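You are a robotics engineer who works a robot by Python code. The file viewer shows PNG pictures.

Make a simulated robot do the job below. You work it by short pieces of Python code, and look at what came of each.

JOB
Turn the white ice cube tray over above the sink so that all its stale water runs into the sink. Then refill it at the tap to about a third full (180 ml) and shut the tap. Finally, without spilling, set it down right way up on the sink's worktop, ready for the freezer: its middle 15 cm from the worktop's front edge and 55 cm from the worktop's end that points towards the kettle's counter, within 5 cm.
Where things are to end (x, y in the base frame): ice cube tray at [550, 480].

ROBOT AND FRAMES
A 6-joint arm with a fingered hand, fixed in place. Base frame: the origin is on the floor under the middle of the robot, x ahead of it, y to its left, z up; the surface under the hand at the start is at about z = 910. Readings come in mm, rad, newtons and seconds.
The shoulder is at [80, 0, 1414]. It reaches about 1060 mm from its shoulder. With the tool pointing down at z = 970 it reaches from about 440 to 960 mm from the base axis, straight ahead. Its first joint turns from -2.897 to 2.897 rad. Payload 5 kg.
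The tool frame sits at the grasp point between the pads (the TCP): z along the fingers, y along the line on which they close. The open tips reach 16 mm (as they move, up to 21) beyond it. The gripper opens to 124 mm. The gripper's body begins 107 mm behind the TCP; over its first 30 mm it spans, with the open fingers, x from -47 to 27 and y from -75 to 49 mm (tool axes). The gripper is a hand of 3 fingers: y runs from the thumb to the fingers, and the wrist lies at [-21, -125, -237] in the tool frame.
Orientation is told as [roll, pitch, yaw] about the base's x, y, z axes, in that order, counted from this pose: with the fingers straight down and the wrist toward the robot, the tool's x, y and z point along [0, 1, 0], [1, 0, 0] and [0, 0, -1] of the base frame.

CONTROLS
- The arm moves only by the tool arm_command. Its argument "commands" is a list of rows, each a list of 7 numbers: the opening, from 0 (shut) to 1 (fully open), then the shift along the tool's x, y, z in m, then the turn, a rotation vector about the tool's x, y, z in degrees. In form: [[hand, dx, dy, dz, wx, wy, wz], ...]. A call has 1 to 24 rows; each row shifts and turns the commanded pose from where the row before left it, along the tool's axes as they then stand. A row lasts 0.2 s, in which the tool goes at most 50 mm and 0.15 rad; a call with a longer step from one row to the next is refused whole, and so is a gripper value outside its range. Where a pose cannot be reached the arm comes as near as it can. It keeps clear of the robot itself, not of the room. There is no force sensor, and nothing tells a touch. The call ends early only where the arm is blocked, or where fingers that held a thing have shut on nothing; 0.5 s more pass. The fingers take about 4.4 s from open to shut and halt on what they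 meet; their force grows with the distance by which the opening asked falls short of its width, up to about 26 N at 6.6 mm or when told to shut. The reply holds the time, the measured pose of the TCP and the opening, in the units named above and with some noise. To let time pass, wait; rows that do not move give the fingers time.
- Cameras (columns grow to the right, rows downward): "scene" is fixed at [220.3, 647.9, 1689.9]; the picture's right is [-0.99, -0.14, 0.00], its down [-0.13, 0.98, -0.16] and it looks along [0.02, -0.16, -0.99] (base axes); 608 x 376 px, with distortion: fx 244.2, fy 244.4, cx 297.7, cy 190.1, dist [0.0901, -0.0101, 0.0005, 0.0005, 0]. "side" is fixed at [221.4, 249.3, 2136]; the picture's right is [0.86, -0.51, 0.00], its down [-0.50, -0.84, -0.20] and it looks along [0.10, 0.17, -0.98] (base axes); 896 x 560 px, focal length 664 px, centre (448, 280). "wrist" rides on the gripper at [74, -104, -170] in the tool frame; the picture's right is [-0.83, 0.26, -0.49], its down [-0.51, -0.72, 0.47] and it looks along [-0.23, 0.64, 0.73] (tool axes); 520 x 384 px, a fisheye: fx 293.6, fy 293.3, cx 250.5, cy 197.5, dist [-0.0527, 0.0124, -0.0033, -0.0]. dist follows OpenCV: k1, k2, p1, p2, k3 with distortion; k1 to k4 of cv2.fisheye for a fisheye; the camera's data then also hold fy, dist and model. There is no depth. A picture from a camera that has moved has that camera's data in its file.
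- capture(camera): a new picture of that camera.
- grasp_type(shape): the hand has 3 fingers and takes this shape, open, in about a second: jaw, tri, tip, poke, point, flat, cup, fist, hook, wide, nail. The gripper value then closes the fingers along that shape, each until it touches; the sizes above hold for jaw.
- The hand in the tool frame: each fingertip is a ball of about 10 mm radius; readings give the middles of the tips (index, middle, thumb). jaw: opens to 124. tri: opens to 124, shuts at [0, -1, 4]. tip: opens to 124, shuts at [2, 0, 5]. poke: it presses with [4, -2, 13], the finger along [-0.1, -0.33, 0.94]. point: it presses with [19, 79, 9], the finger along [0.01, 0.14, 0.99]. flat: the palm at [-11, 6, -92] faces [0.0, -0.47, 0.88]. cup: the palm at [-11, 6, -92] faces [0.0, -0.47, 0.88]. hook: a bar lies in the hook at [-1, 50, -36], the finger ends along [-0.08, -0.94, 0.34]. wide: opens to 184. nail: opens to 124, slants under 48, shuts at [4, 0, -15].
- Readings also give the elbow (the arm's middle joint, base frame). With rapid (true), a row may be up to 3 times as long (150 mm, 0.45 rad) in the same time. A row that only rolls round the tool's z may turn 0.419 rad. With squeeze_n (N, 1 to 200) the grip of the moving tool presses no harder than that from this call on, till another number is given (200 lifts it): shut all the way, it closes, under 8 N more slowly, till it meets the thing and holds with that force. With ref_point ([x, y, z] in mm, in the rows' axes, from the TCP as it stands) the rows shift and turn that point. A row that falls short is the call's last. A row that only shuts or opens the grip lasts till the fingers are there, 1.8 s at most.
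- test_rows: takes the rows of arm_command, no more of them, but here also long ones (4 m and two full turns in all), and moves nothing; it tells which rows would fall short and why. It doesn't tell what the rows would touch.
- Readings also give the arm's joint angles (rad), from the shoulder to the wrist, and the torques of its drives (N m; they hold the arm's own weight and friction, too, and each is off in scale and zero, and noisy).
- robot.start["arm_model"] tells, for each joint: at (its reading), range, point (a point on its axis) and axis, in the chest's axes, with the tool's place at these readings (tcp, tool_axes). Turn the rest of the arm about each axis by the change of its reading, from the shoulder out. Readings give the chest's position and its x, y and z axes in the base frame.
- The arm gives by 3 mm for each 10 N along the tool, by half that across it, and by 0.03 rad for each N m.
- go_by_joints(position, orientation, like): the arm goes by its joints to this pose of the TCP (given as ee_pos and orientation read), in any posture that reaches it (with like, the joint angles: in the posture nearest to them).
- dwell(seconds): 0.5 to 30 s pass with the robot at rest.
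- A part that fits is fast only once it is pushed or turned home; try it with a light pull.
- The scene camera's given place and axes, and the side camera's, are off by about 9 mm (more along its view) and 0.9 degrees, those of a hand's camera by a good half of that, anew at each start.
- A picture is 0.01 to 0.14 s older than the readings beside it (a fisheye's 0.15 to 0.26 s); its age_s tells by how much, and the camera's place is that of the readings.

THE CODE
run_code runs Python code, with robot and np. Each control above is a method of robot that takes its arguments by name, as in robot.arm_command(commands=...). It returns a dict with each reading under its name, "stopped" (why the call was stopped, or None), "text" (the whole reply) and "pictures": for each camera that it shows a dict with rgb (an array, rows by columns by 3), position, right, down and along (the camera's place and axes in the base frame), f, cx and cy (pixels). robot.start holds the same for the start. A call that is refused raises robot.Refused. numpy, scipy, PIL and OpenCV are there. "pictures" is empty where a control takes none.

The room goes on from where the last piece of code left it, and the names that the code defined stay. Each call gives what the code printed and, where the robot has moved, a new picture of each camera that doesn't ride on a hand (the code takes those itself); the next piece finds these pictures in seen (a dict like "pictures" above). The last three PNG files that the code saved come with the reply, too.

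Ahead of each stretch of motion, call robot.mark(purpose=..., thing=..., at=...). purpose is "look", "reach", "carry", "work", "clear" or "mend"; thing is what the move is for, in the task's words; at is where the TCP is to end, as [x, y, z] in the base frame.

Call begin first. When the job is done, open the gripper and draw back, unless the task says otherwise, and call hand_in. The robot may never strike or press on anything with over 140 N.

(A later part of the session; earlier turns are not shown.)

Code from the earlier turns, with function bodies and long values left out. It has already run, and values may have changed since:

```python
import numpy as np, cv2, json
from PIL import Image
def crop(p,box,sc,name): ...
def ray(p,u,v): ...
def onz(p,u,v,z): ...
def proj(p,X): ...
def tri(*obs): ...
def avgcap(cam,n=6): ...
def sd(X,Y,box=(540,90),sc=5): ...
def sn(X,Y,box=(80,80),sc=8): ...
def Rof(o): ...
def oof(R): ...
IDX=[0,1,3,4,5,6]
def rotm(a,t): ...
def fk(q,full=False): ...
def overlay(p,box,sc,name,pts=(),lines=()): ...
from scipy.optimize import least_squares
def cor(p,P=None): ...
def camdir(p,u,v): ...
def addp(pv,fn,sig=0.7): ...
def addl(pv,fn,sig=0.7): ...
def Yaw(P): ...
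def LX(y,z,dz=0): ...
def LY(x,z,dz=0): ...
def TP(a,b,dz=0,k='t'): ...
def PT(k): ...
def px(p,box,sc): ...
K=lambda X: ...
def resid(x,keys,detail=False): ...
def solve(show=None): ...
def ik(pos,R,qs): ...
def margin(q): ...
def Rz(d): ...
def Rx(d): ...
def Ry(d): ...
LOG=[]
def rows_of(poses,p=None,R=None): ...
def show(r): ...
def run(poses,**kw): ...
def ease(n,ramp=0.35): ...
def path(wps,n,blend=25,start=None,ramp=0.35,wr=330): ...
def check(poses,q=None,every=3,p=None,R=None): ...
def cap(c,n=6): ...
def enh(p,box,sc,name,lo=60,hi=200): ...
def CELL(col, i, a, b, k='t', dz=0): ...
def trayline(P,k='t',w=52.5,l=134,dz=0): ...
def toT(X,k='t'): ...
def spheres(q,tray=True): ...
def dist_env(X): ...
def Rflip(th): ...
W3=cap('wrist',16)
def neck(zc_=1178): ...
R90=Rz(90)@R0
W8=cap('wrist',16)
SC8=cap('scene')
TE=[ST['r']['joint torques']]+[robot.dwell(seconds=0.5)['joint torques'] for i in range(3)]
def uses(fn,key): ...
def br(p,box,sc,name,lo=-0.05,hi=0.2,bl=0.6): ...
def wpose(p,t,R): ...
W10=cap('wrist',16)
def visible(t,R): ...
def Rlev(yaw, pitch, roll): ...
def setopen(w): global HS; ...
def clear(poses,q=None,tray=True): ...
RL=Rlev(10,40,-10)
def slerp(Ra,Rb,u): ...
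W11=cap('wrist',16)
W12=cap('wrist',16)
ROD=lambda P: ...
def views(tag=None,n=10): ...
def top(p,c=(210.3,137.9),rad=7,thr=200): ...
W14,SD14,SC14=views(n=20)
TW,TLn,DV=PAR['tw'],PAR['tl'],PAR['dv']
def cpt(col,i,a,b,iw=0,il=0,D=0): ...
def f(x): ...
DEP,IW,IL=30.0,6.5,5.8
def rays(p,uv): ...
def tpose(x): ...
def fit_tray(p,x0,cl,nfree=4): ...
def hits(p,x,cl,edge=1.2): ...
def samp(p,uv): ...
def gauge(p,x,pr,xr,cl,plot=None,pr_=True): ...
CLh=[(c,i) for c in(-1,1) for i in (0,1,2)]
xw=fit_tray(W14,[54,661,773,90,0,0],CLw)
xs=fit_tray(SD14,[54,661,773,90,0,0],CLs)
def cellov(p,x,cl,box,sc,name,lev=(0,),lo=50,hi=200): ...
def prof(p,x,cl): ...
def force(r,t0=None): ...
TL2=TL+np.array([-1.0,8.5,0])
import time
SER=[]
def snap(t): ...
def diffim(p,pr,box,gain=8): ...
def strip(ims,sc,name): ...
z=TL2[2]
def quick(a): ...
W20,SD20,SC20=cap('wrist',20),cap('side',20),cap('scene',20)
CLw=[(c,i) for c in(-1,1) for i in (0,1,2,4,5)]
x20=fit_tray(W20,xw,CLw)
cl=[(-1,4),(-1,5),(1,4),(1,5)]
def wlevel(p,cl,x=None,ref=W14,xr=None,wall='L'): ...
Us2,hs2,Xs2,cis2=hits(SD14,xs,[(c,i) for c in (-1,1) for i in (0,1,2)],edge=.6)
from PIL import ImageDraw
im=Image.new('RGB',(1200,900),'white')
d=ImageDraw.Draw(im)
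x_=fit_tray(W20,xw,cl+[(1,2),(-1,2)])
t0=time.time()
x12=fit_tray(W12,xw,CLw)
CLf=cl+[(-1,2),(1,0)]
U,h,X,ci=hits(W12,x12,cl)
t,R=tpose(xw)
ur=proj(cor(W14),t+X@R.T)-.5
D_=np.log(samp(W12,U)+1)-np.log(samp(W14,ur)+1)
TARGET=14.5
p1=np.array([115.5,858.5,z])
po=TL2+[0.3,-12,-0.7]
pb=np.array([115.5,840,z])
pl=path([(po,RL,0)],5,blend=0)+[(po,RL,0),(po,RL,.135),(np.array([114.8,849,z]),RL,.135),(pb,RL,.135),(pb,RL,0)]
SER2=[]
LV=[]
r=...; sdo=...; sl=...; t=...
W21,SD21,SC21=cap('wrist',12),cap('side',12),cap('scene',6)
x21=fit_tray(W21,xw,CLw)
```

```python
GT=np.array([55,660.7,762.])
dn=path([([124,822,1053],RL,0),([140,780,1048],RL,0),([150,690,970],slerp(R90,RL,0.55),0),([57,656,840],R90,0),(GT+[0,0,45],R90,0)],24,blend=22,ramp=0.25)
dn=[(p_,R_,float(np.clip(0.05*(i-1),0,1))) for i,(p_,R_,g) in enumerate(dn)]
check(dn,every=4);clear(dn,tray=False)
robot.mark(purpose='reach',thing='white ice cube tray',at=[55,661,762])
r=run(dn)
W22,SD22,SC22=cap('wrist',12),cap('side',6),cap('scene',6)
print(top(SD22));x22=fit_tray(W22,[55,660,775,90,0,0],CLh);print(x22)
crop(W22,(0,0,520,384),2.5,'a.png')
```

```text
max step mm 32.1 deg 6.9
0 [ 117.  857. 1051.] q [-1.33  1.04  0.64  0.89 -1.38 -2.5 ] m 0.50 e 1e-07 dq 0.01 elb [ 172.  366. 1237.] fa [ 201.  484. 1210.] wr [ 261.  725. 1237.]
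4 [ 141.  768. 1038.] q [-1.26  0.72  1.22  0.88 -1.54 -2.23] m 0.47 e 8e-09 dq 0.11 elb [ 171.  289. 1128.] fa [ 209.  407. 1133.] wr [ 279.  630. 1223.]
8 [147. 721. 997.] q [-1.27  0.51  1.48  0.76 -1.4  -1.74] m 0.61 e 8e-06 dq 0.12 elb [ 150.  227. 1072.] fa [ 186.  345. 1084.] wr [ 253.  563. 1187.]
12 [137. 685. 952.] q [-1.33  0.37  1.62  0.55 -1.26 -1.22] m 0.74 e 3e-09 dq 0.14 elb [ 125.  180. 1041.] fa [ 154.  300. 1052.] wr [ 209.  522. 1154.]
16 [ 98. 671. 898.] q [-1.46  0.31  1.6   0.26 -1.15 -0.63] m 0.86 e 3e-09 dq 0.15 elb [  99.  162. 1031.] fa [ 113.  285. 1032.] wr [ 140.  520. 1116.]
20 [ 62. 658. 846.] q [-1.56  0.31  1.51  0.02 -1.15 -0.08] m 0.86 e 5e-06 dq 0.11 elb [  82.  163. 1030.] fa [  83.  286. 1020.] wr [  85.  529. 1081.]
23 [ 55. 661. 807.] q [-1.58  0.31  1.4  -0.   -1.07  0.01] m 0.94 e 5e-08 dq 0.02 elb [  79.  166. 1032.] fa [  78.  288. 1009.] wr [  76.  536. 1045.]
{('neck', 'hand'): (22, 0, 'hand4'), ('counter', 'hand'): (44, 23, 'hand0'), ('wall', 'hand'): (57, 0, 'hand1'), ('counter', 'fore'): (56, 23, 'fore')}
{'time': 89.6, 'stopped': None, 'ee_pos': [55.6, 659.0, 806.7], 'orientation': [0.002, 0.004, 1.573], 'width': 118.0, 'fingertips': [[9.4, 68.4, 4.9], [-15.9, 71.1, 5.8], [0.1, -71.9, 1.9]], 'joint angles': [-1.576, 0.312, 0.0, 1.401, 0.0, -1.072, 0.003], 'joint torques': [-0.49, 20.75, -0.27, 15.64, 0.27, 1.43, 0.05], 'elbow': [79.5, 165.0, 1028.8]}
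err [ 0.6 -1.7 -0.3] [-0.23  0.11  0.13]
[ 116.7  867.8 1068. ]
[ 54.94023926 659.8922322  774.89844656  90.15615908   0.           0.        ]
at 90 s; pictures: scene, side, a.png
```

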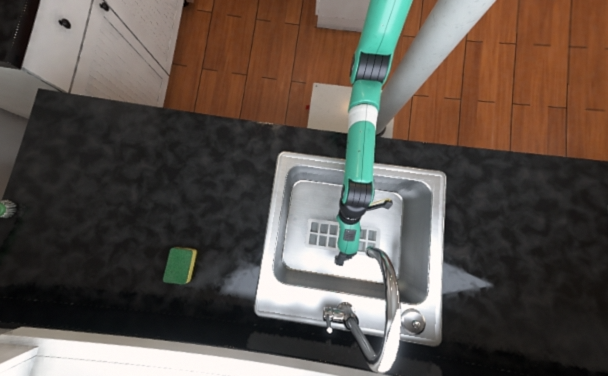

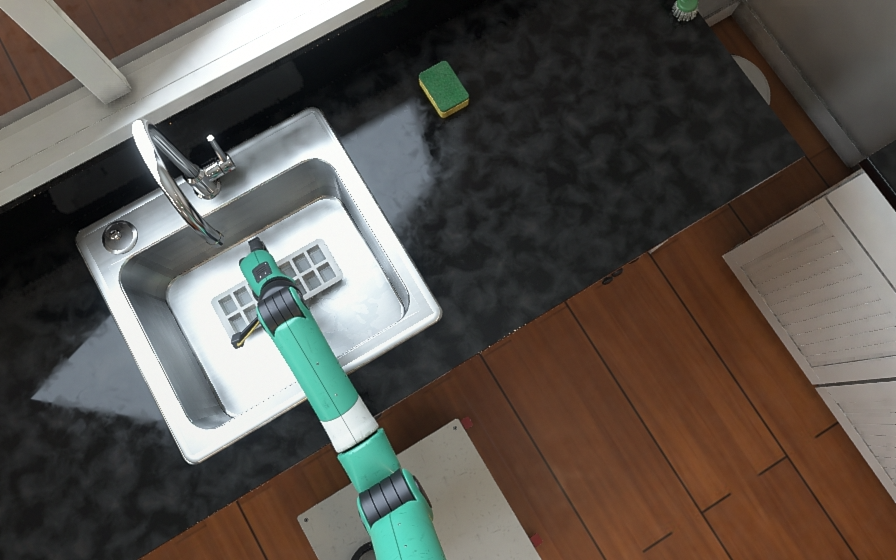

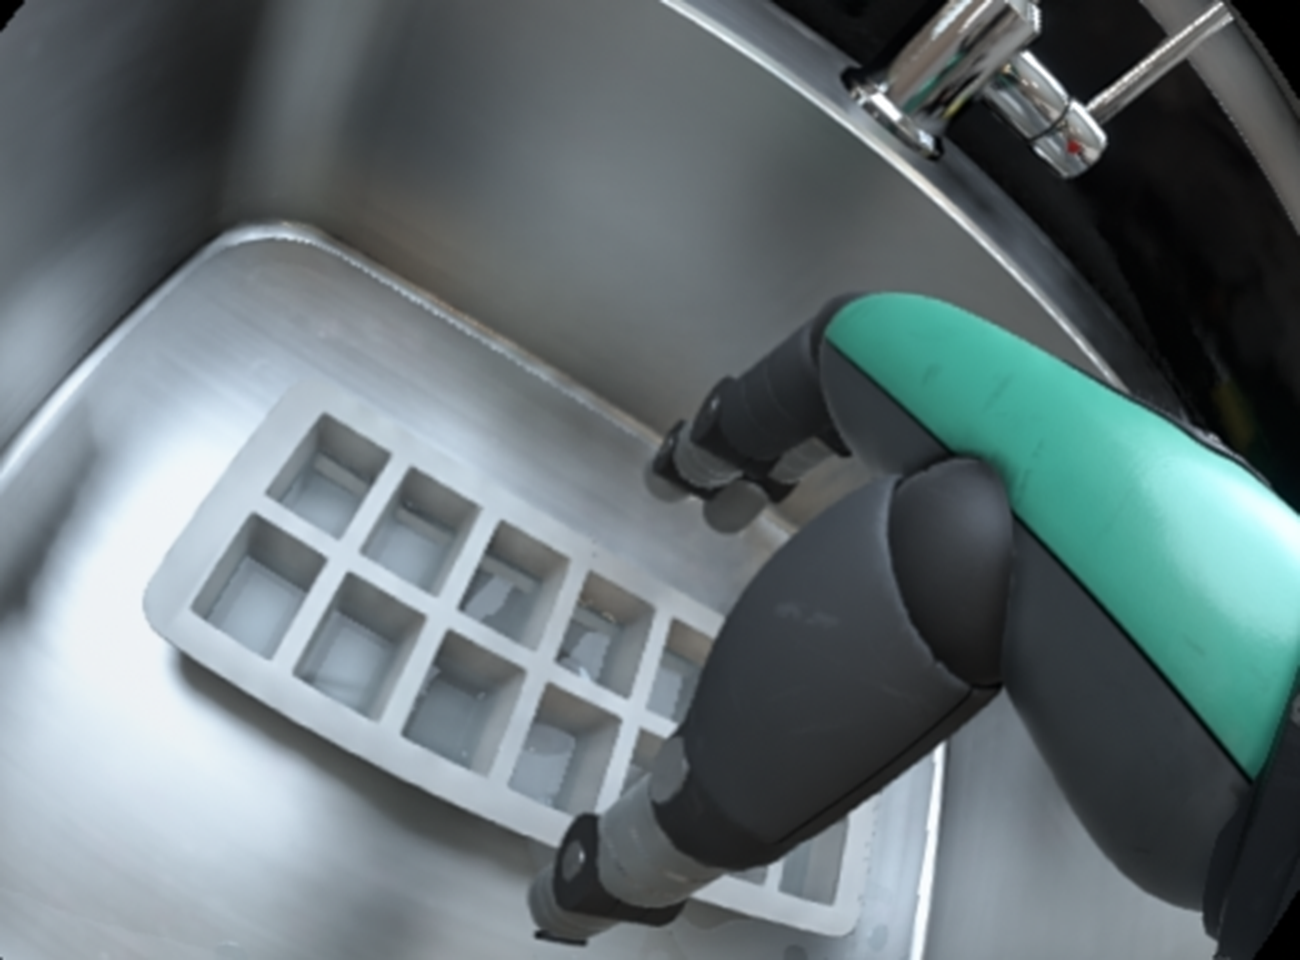

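```python
GT=np.array([54.5,660.7,762.5])
pl=path([(GT,R90,1)],6,blend=0);pl+=[(GT,R90,0),(GT,R90,0)]
r=run(pl,squeeze_n=22)
W23=cap('wrist',16)
x23=fit_tray(W23,[55,660,775,90,0,0],CLh,6);print(x23)
x11=fit_tray(W11,[55,659,775.5,90,0,0],CLh,6);print(x11)
_=gauge(W23,x23,W11,x11,[(-1,0),(-1,1)]);_=gauge(W23,x23,W11,x11,[(1,0),(1,1)])
crop(W23,(0,0,520,384),2.5,'a.png');enh(W23,(60,115,260,305),6.5,'b.png',60,190)
```

```text
{'time': 93.3, 'stopped': None, 'ee_pos': [56.3, 660.5, 761.7], 'orientation': [0.004, 0.0, 1.571], 'width': 104.8, 'fingertips': [[8.8, 64.0, 5.8], [-16.3, 51.9, 4.8], [0.3, -62.3, 3.5]], 'joint angles': [-1.574, 0.318, 0.0, 1.272, 0.003, -0.944, 0.0], 'joint torques': [-0.98, 19.58, -0.09, 15.42, 0.12, 1.08, 0.01], 'elbow': [79.0, 167.8, 1032.5]}
err [ 1.8 -0.2 -0.8] [-0.    0.23  0.01]
[ 54.75990898 657.76400776 775.21016591  90.0857244   -0.01323977   0.29303273]
[ 55.08072159 658.7214954  775.37811297  90.14218318   0.05249884  -0.08535089]
wrist level 16.1 step 0.044 rms 0.012 n 4158
  tint [46, 45, 44, 41, 44, 50, 48, 54, 54, 51, 54, 55, 49, 33, 18, 11, 7, 6]
  lum  [59, 74, 120, 217, 275, 261, 271, 157, 59, 35, 6, -8, -18, -4, 1, -4, -12, -17]
wrist level 15.3 step 0.054 rms 0.013 n 3249
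  tint [48, 48, 49, 49, 52, 59, 60, 60, 59, 58, 58, 61, 49, 23, 11, 7, 4, 2]
  lum  [-47, -35, -12, 90, 149, 85, 84, 47, 5, -41, -60, -74, -73, -40, -25, -24, -23, -20]
at 94 s; pictures: scene, side, a.png, b.png
```

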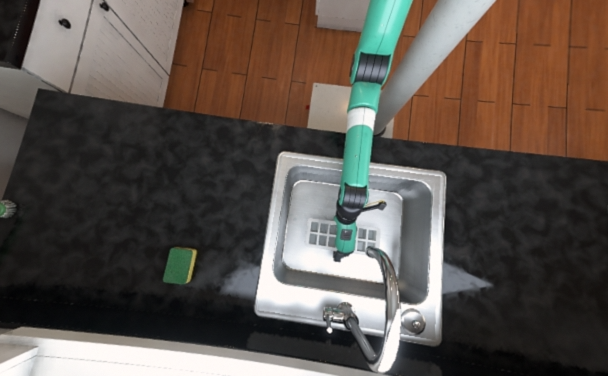

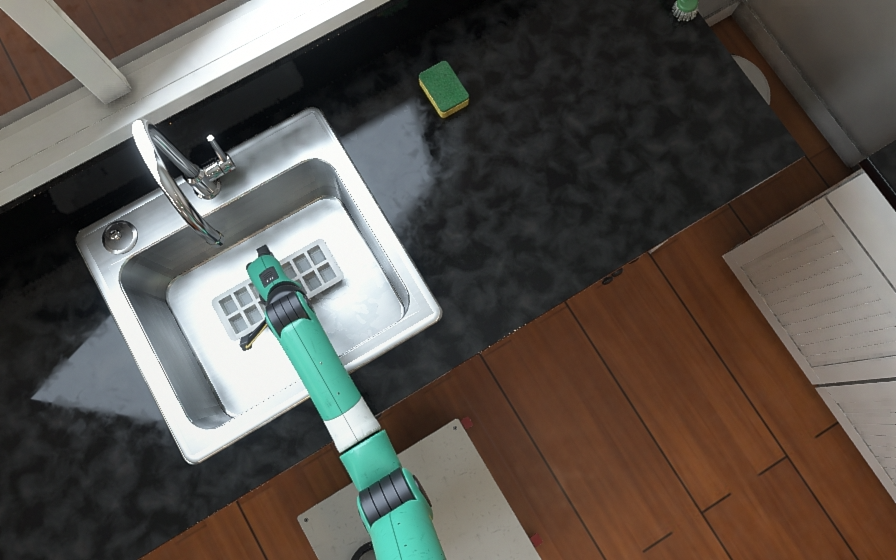

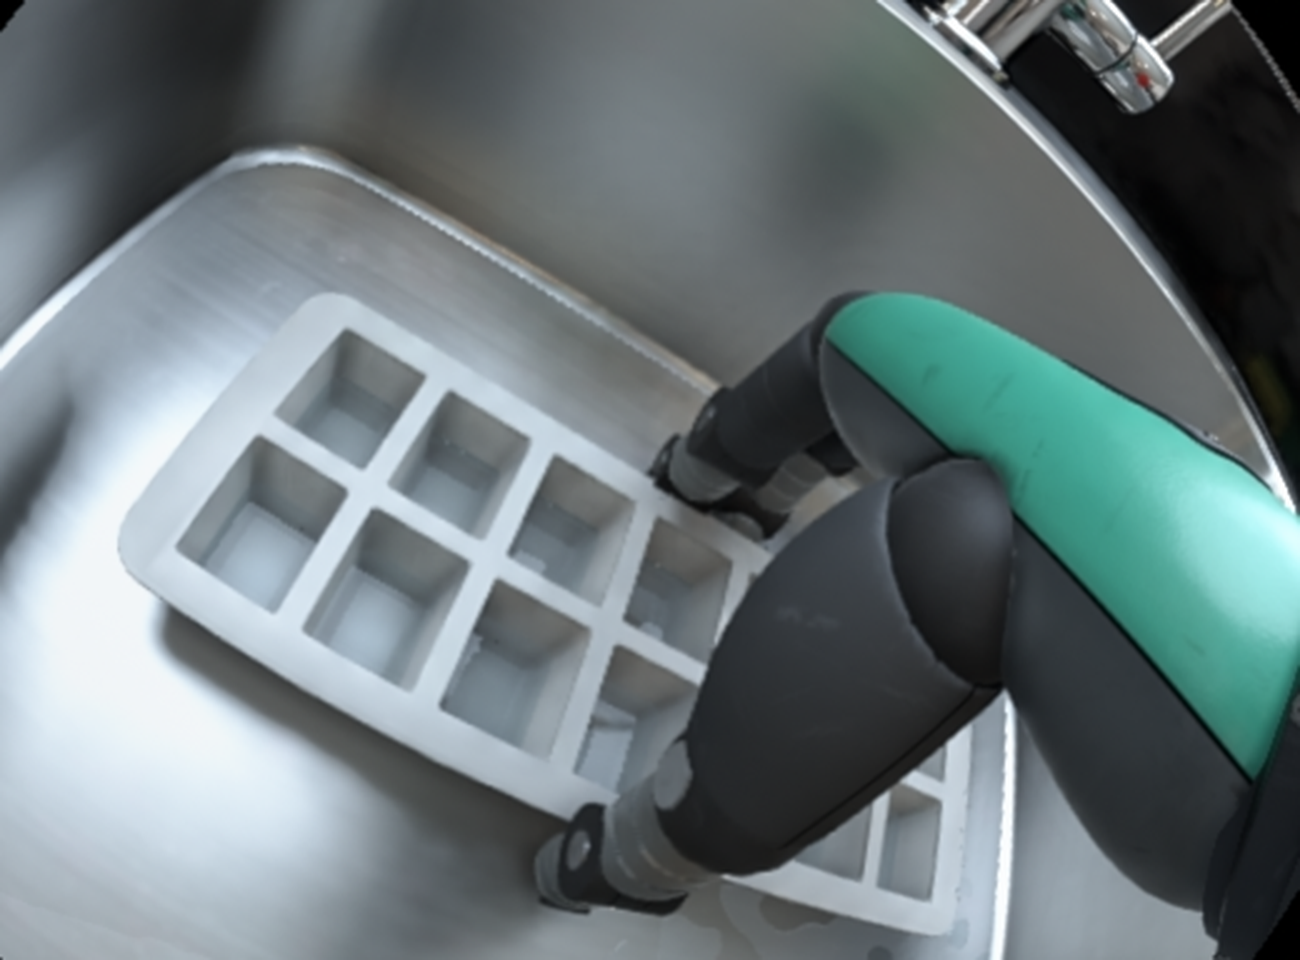

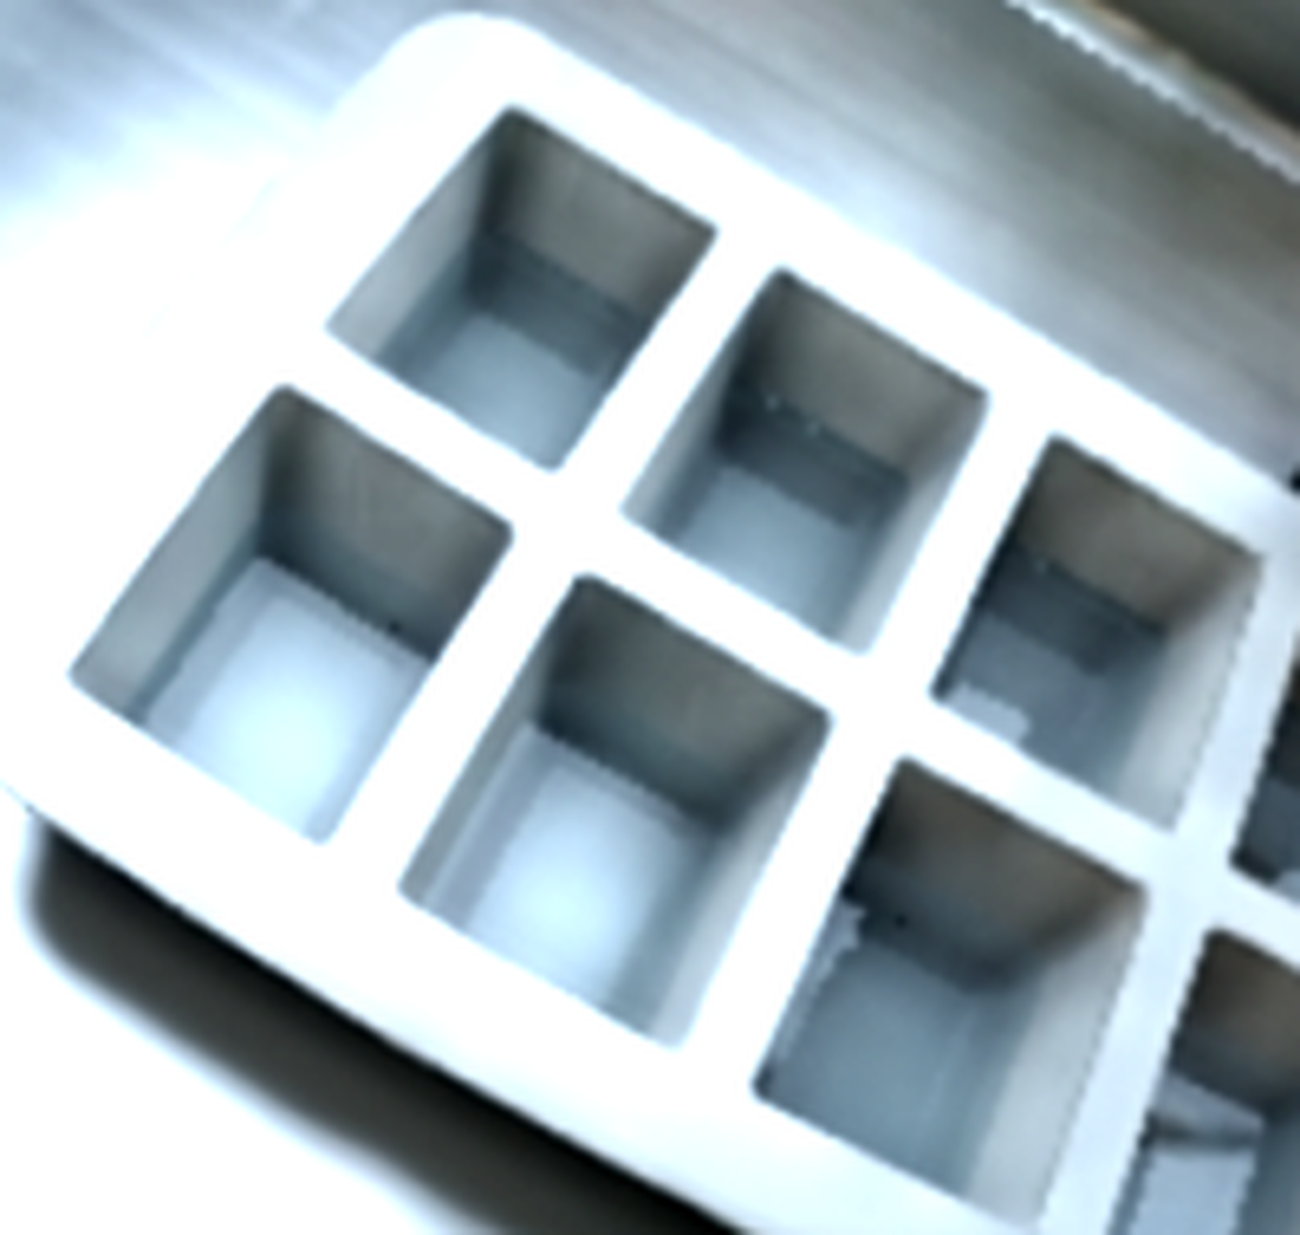

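```python
def pair(ps,box,sc,name,gam=0.65):
    ims=[(255*(np.asarray(p['rgb'],float)[box[1]:box[3],box[0]:box[2]]/255)**gam).astype(np.uint8) for p in ps];strip(ims,sc,name)
pair([W10,W23],(240,115,350,235),6,'a.png');pair([W10,W23],(200,290,310,384),6,'b.png')
SC23=cap('scene',8);SD23=cap('side',8);pair([SC8,SC23],(322,225,372,275),12,'c.png',1)
```

```text
at 94 s; pictures: a.png, b.png, c.png
```

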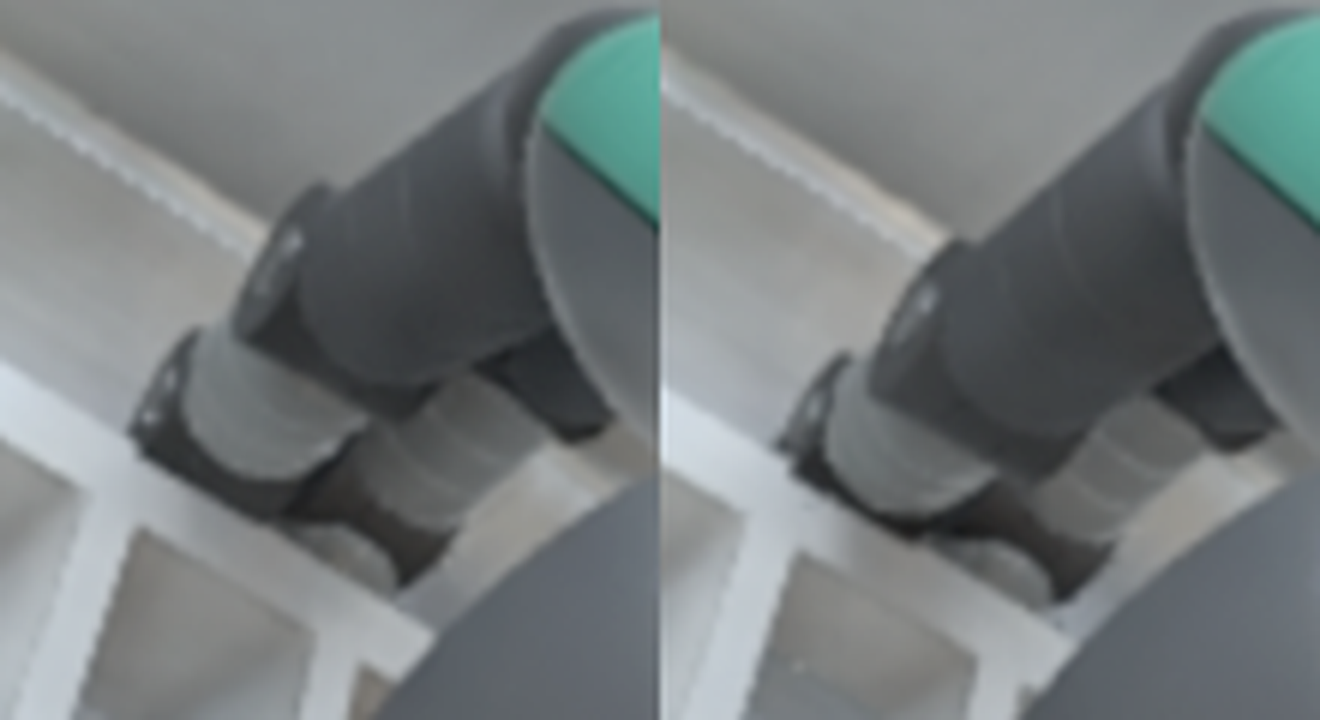

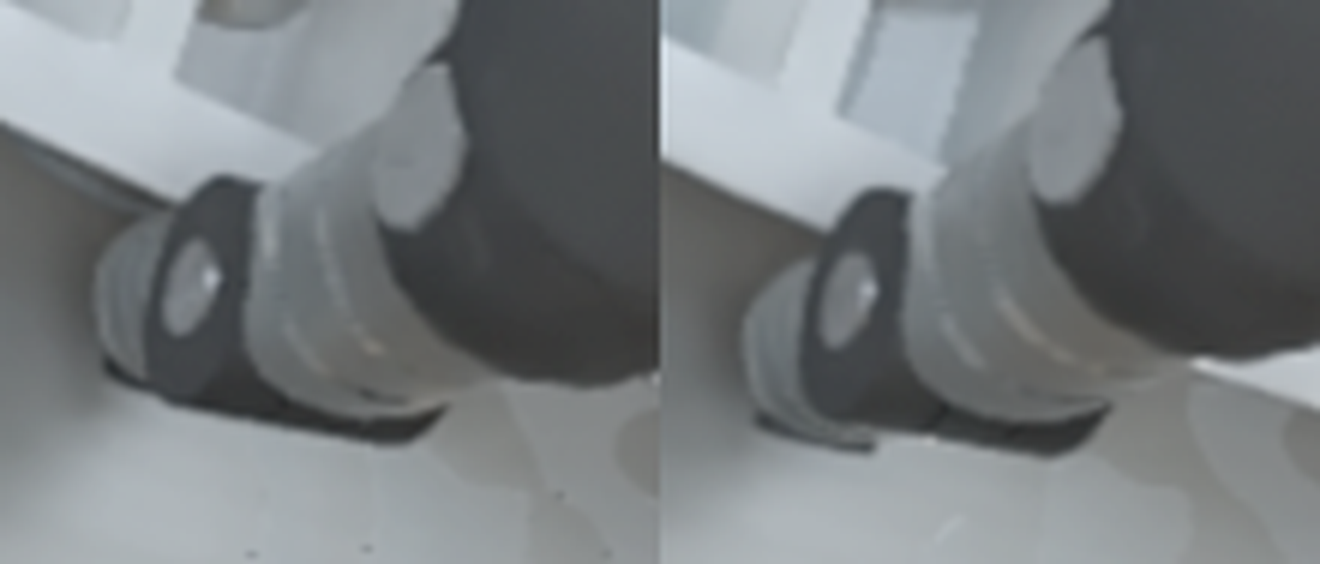

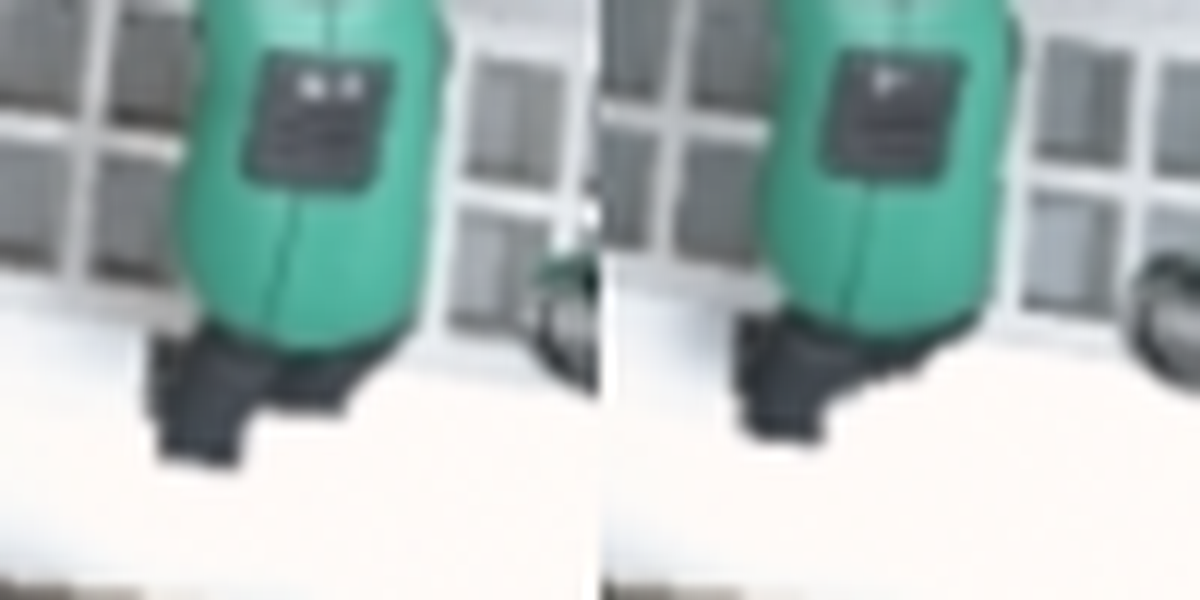

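```python
robot.mark(purpose='mend',thing='white ice cube tray',at=[54,658,766])
GT2=np.array([54.0,658.0,766.5])
pl=[(GT,R90,.95)]+path([(GT2,R90,.95)],2,start=(GT,R90,.95),blend=0)+[(GT2,R90,0),(GT2,R90,0)]
r=run(pl,squeeze_n=20)
W24=cap('wrist',12)
x24=fit_tray(W24,[55,658,775,90,0,0],CLh,6);print(x24)
pair([W10,W24],(240,115,350,235),6,'a.png');pair([W10,W24],(200,290,310,384),6,'b.png')
```

```text
{'time': 97.7, 'stopped': None, 'ee_pos': [56.2, 657.8, 765.1], 'orientation': [0.001, 0.006, 1.573], 'width': 104.6, 'fingertips': [[9.2, 57.9, 5.9], [-16.4, 56.0, 5.0], [-0.1, -62.2, 3.8]], 'joint angles': [-1.574, 0.311, 0.0, 1.295, 0.002, -0.962, 0.002], 'joint torques': [-0.58, 21.3, -0.25, 17.34, 0.17, 1.64, 0.09], 'elbow': [77.7, 162.4, 1029.7]}
err [ 2.2 -0.2 -1.4] [-0.34  0.06  0.13]
[ 54.40367811 657.3367869  777.86028605  90.18725288  -0.53802201   0.14444181]
at 98 s; pictures: scene, side, a.png, b.png
```

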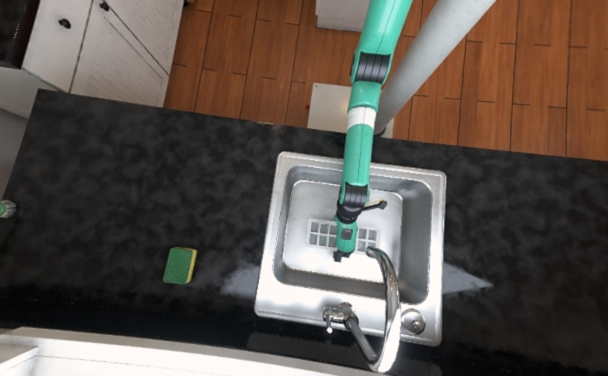

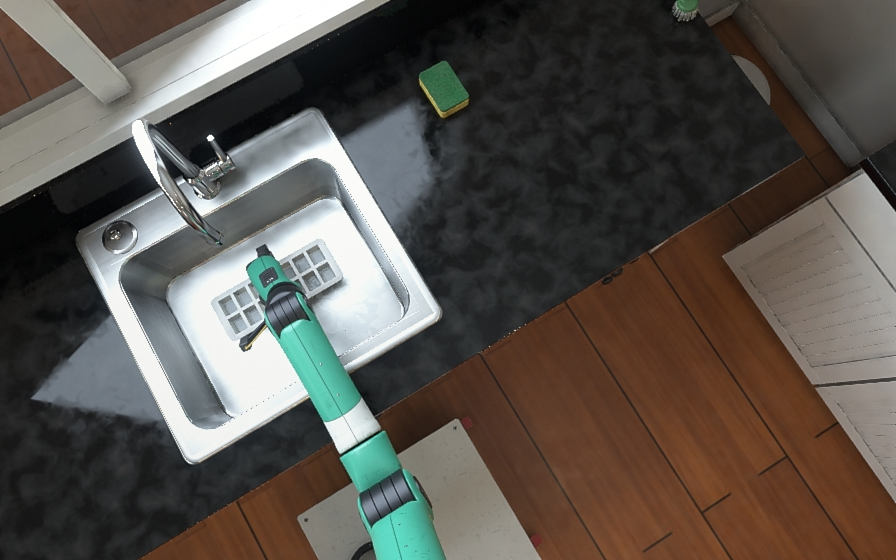

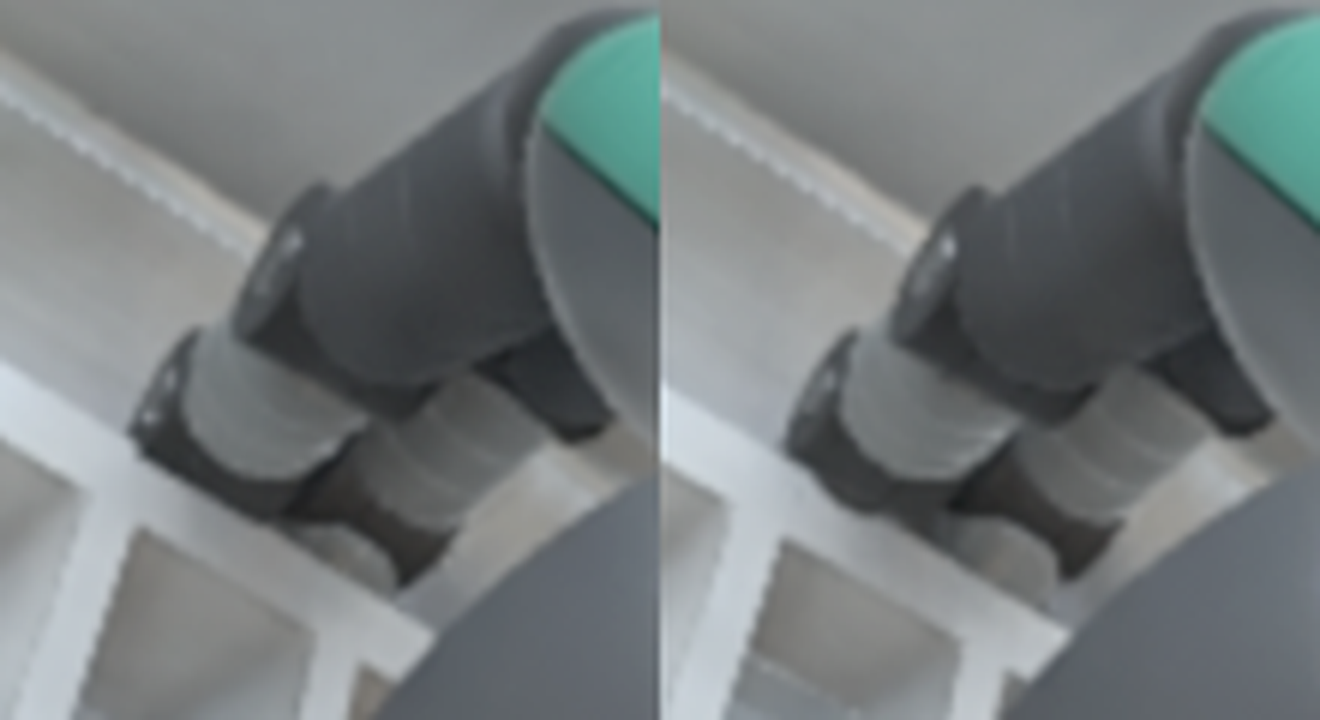

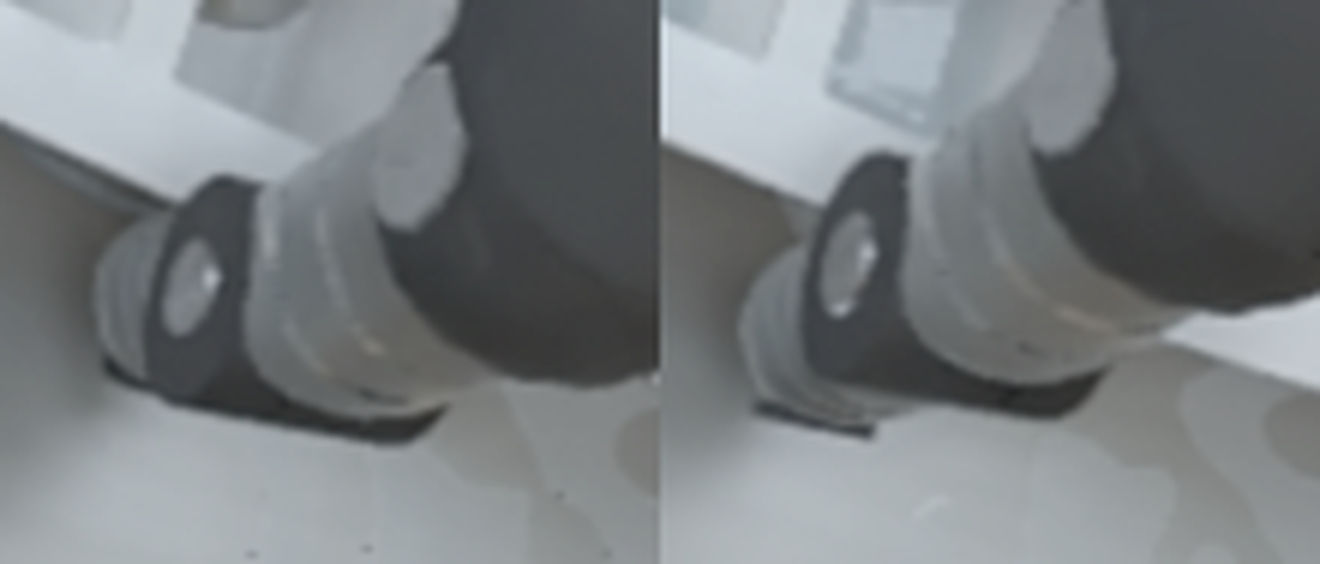

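```python
robot.mark(purpose='carry',thing='white ice cube tray',at=[550,480,933])
r=run(path([([54,658,795],R90,0)],8,blend=0,ramp=0.5))
W25=cap('wrist',6)
def inhand(p):
    q=wpose(p,np.array([0,0,1000.]),R90);x=fit_tray(q,[0,0,1011,90,0,0],CLh+[(1,3),(-1,6)],6);return (x-[0,0,1000,90,0,0]).round(2)
TF=[r['joint torques']]+[robot.dwell(seconds=0.5)['joint torques'] for i in range(6)]
W26=cap('wrist',6)
for p in (W3,W8,W24,W25,W26): print(inhand(p))
TEa=np.array(TE+[LOG[8]['joint torques']]);TF=np.array(TF);print(TF)
t,R,pts,axs=fk(r['joint angles'],True);Jz=np.array([np.cross(axs[i],(t-pts[i])/1000)[2] for i in IDX])*9.81
print(Jz.round(2),(TF.mean(0)-TEa.mean(0))[IDX].round(2),((TF.mean(0)-TEa.mean(0))[IDX]/Jz*1000)[[1,2,4]].round(),TF.std(0,ddof=1).round(2),TEa.std(0,ddof=1).round(2))
crop(W26,(0,0,520,384),2.5,'a.png')
```

```text
{'time': 100.9, 'stopped': None, 'ee_pos': [54.9, 657.9, 794.5], 'orientation': [0.001, 0.006, 1.573], 'width': 106.0, 'fingertips': [[9.2, 57.9, 5.9], [-15.1, 56.8, 5.6], [1.0, -63.2, 5.1]], 'joint angles': [-1.578, 0.307, 0.0, 1.377, 0.0, -1.042, 0.003], 'joint torques': [-0.78, 21.48, -0.18, 16.97, 0.19, 1.77, 0.13], 'elbow': [78.1, 162.9, 1030.2]}
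err [ 0.9 -0.1 -0.5] [-0.34  0.06  0.13]
[-3.36  1.45 13.   -0.16 -0.1  -0.27]
[-3.61  0.59 13.43 -0.31 -0.96  0.68]
[-3.33  0.13 10.58  0.1  -0.36 -0.15]
[-3.68 -0.09 10.19  0.02  1.03 -0.29]
[-3.05 -0.57 10.89 -0.16  1.82  0.31]
[[-0.78 21.48 -0.18 16.97  0.19  1.77  0.13]
 [-1.1  22.08 -0.1  17.5   0.2   1.71  0.13]
 [-0.98 22.14 -0.06 17.23  0.18  1.67  0.13]
 [-0.86 21.85 -0.13 17.22  0.28  1.72  0.06]
 [-0.54 21.47  0.34 17.46  0.19  1.71  0.06]
 [-0.87 21.52 -0.13 16.9   0.18  1.66  0.1 ]
 [-0.68 21.36 -0.43 17.47  0.13  1.69  0.16]]
[0.   6.45 4.85 0.21 1.22 0.13] [-0.05  1.08  1.19  0.02  0.2  -0.01] [167. 246. 161.] [0.19 0.32 0.23 0.24 0.04 0.04 0.04] [0.32 0.25 0.28 0.4  0.04 0.06 0.03]
at 104 s; pictures: scene, side, a.png
```

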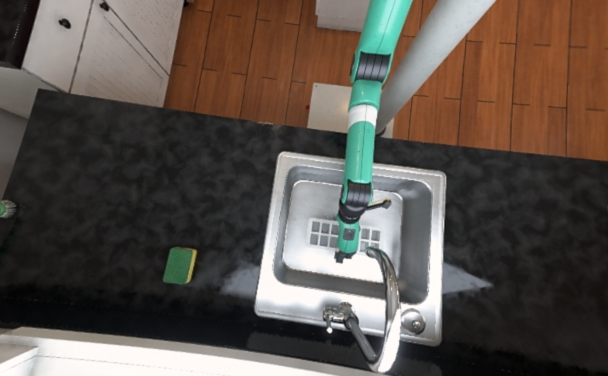

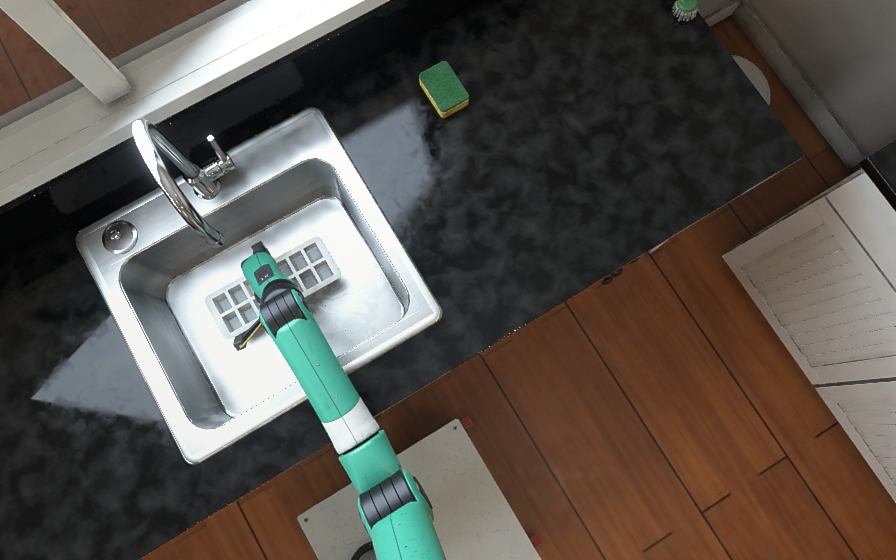

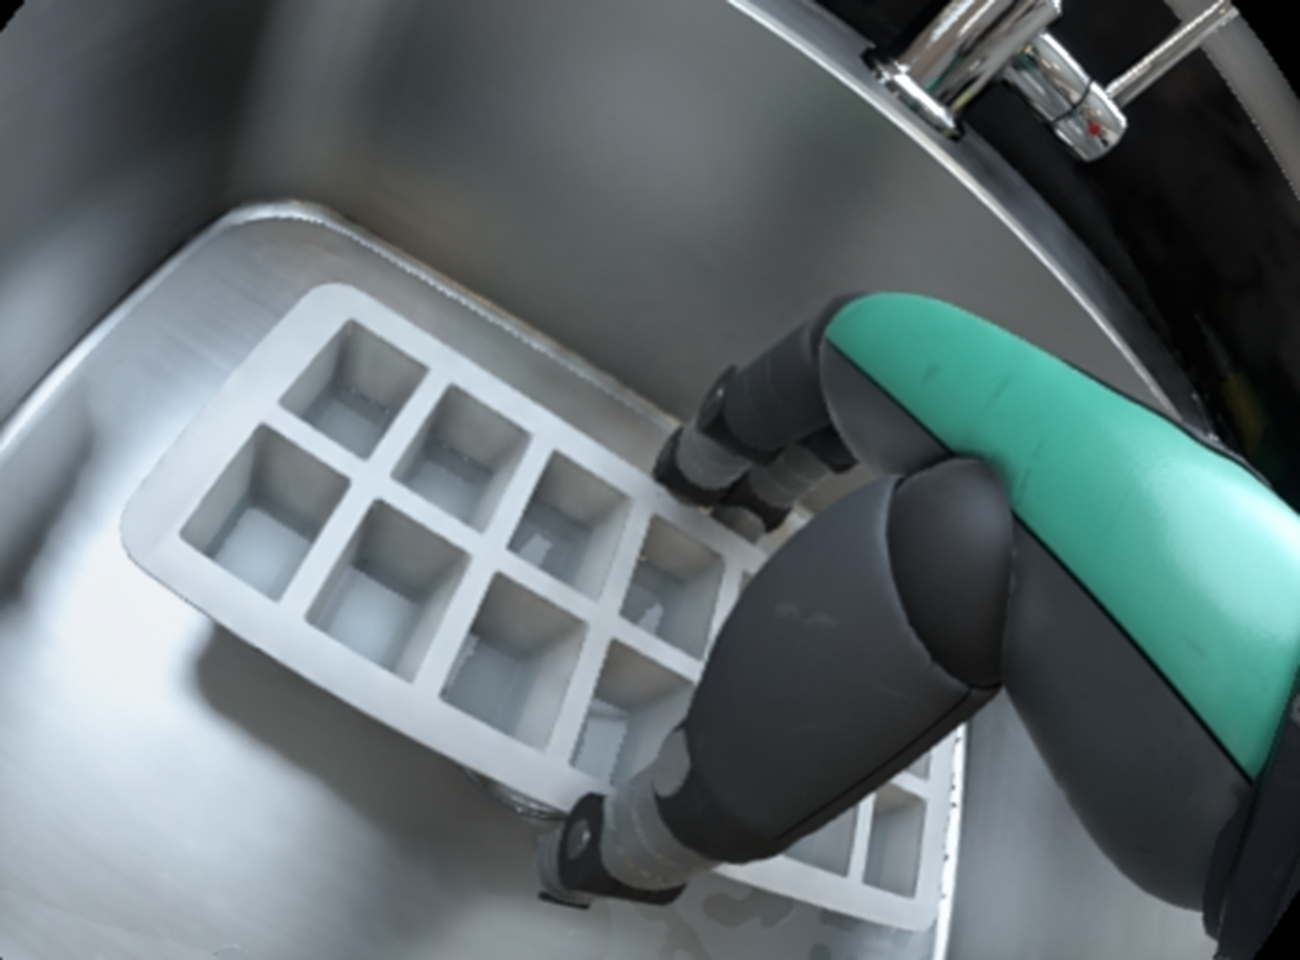

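```python
def Rc(yaw,c): return Rz(yaw-90)@Ry(-c)@R90
COR=1.5
r=run(path([([56,645,830],Rc(90,COR),0)],8,blend=0,ramp=0.5),squeeze_n=23)
for i in range(5):
    p=cap('wrist',1);print(inhand(p));time.sleep(0.2)
crop(p,(0,0,520,384),2.5,'a.png')
```

```text
{'time': 106.6, 'stopped': None, 'ee_pos': [54.7, 644.4, 829.9], 'orientation': [-0.025, -0.003, 1.575], 'width': 105.1, 'fingertips': [[9.0, 57.7, 5.9], [-15.6, 56.3, 4.8], [-0.4, -61.1, 5.0]], 'joint angles': [-1.587, 0.278, 0.0, 1.517, -0.03, -1.145, 0.007], 'joint torques': [-0.85, 21.01, -0.48, 17.12, 0.2, 1.69, 0.13], 'elbow': [79.2, 151.1, 1023.7]}
err [-1.3 -0.6 -0.1] [0.17 0.07 0.24]
[-2.74 -0.41 10.47  0.87 -0.66  0.55]
[-2.73 -0.38 10.46  0.94 -0.29  0.56]
[-2.76 -0.56 10.03  0.84 -0.02  0.16]
[-3.15 -0.62 10.02  0.36  0.05  0.14]
[-3.15 -0.62 10.01  0.35  0.03  0.16]
at 108 s; pictures: scene, side, a.png
```

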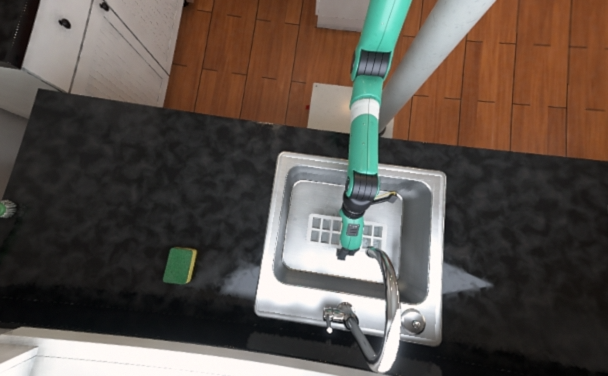

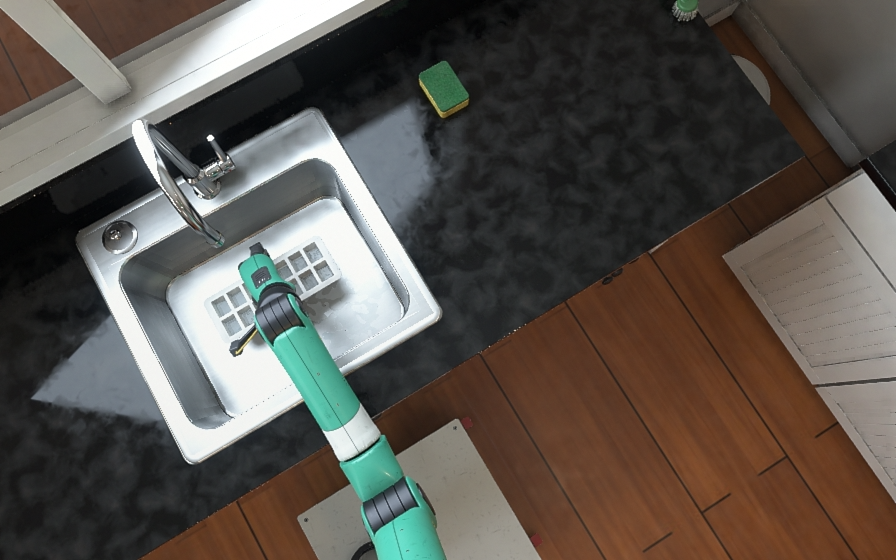

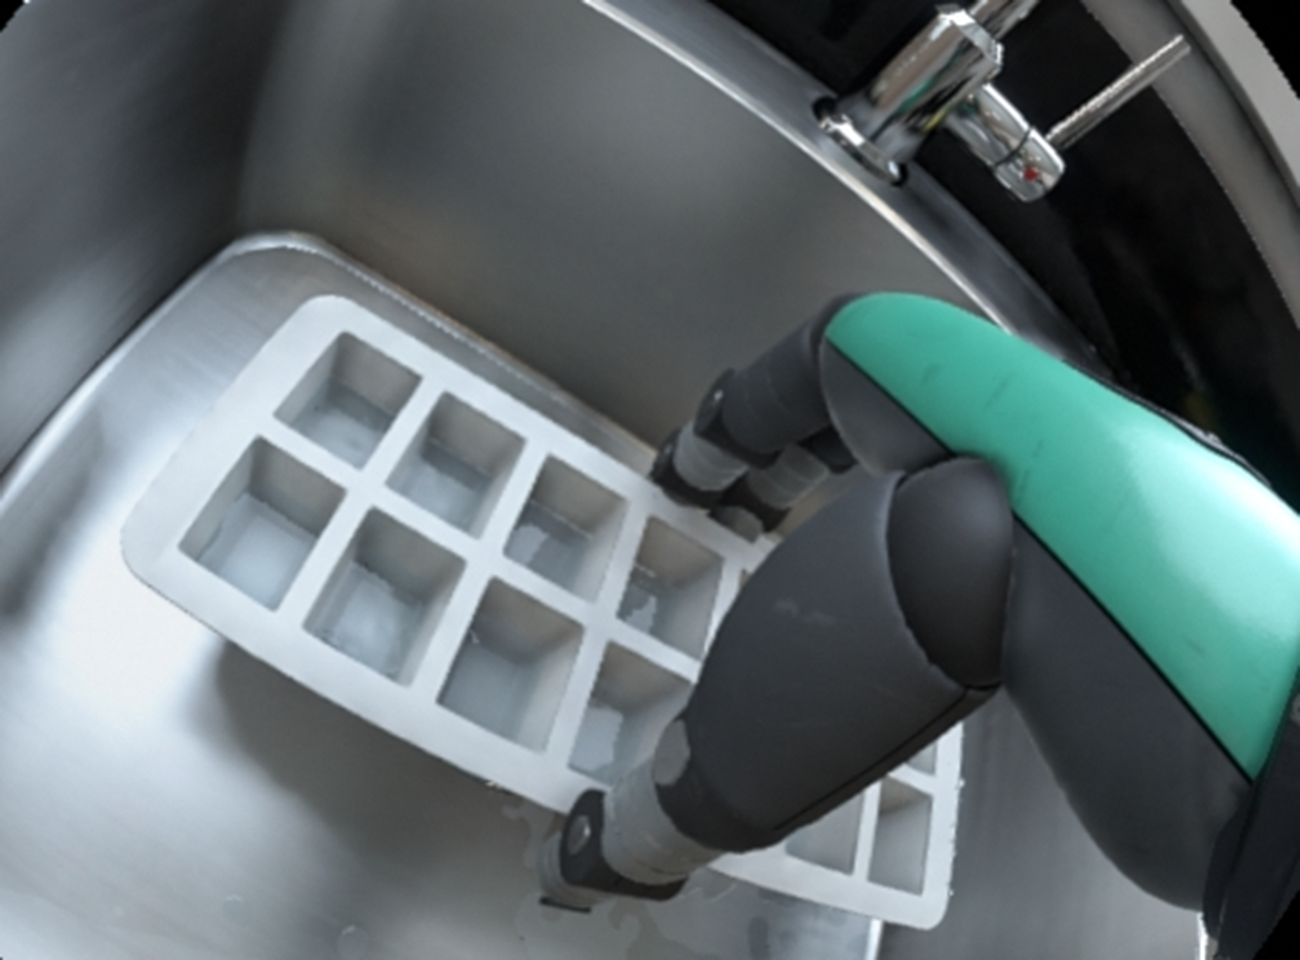

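```python
ease0=ease
def ease(n,ramp=0.35):
    if ramp=='cyc':
        u=np.arange(1,n+1)/n;return u-np.sin(2*np.pi*u)/(2*np.pi)
    return ease0(n,ramp)
COR=0.5
c1=path([([75,590,900],Rc(90,COR),0),([105,555,975],Rc(90,COR),0)],16,blend=30,ramp='cyc')
q=check(c1,every=5);clear(c1)
c2=path([([330,512,980],Rc(90,COR),0),([554,475,955],Rc(90,COR),0)],24,blend=60,ramp='cyc',start=c1[-1])
check(c2,q,every=6,p=c1[-1][0],R=c1[-1][1]);clear(c2,q)
r=run(c1)
for i in range(3):
    p=cap('wrist',1);print(inhand(p))
crop(p,(0,0,520,384),2.5,'a.png')
```

```text
max step mm 22.0 deg 0.2
0 [ 56. 645. 830.] q [-1.59  0.28  1.51 -0.03 -1.15  0.01] m 0.86 e 6e-09 dq 0.00 elb [  77.  152. 1026.] fa [  75.  276. 1013.] wr [  71.  520. 1068.]
5 [ 66. 617. 866.] q [-1.56  0.23  1.68 -0.01 -1.26 -0.01] m 0.74 e 8e-07 dq 0.06 elb [  81.  132. 1019.] fa [  82.  256. 1021.] wr [  83.  492. 1104.]
10 [ 95. 567. 950.] q [-1.49  0.19  1.98  0.04 -1.52 -0.07] m 0.49 e 8e-07 dq 0.04 elb [  89.  116. 1014.] fa [  98.  235. 1047.] wr [ 114.  442. 1188.]
15 [105. 555. 975.] q [-1.47  0.2   2.05  0.05 -1.6  -0.09] m 0.41 e 5e-07 dq 0.00 elb [  92.  119. 1015.] fa [ 104.  235. 1057.] wr [ 124.  430. 1213.]
{('neck', 'hand'): (76, 12, 'hand9'), ('counter', 'hand'): (59, 10, 'hand2'), ('counter', 'fore'): (64, 0, 'fore'), ('counter', 'tray'): (55, 0, 'tray')}
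max step mm 37.9 deg 0.0
0 [105. 555. 975.] q [-1.47  0.2   2.05  0.06 -1.6  -0.09] m 0.41 e 2e-07 dq 0.00 elb [  92.  119. 1015.] fa [ 104.  235. 1057.] wr [ 125.  430. 1213.]
6 [167. 543. 976.] q [-1.32  0.2   2.05  0.14 -1.61 -0.2 ] m 0.39 e 1e-06 dq 0.05 elb [ 110.  116. 1015.] fa [ 138.  229. 1058.] wr [ 186.  418. 1214.]
12 [367. 506. 975.] q [-0.89  0.31  1.87  0.38 -1.65 -0.54] m 0.36 e 3e-09 dq 0.07 elb [ 184.  129. 1032.] fa [ 258.  222. 1068.] wr [ 386.  381. 1212.]
18 [530. 479. 958.] q [-0.65  0.51  1.5   0.5  -1.58 -0.81] m 0.42 e 8e-07 dq 0.05 elb [ 270.  144. 1072.] fa [ 369.  218. 1087.] wr [ 549.  354. 1195.]
23 [554. 475. 955.] q [-0.62  0.55  1.43  0.51 -1.57 -0.85] m 0.44 e 3e-07 dq 0.00 elb [ 285.  146. 1082.] fa [ 386.  217. 1093.] wr [ 573.  350. 1193.]
{('neck', 'hand'): (77, 0, 'hand9'), ('counter', 'hand'): (27, 22, 'hand0'), ('counter', 'tray'): (18, 23, 'tray')}
{'time': 111.6, 'stopped': None, 'ee_pos': [106.2, 555.0, 975.0], 'orientation': [-0.008, 0.002, 1.574], 'width': 106.4, 'fingertips': [[7.9, 56.9, 5.5], [-15.9, 54.9, 6.3], [1.6, -62.6, 4.8]], 'joint angles': [-1.464, 0.197, 0.0, 2.046, 0.059, -1.6, -0.091], 'joint torques': [-0.99, 18.08, -0.55, 14.57, 0.3, 1.63, 0.09], 'elbow': [92.5, 120.2, 1014.2]}
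err [ 1.2  0.  -0. ] [-0.11  0.04  0.18]
[-3.64 -0.6   9.81 -0.31  0.89  0.13]
[-3.64 -0.6   9.81 -0.33  0.78  0.08]
[-3.64 -0.61  9.79 -0.34  0.71  0.18]
at 112 s; pictures: scene, side, a.png
```

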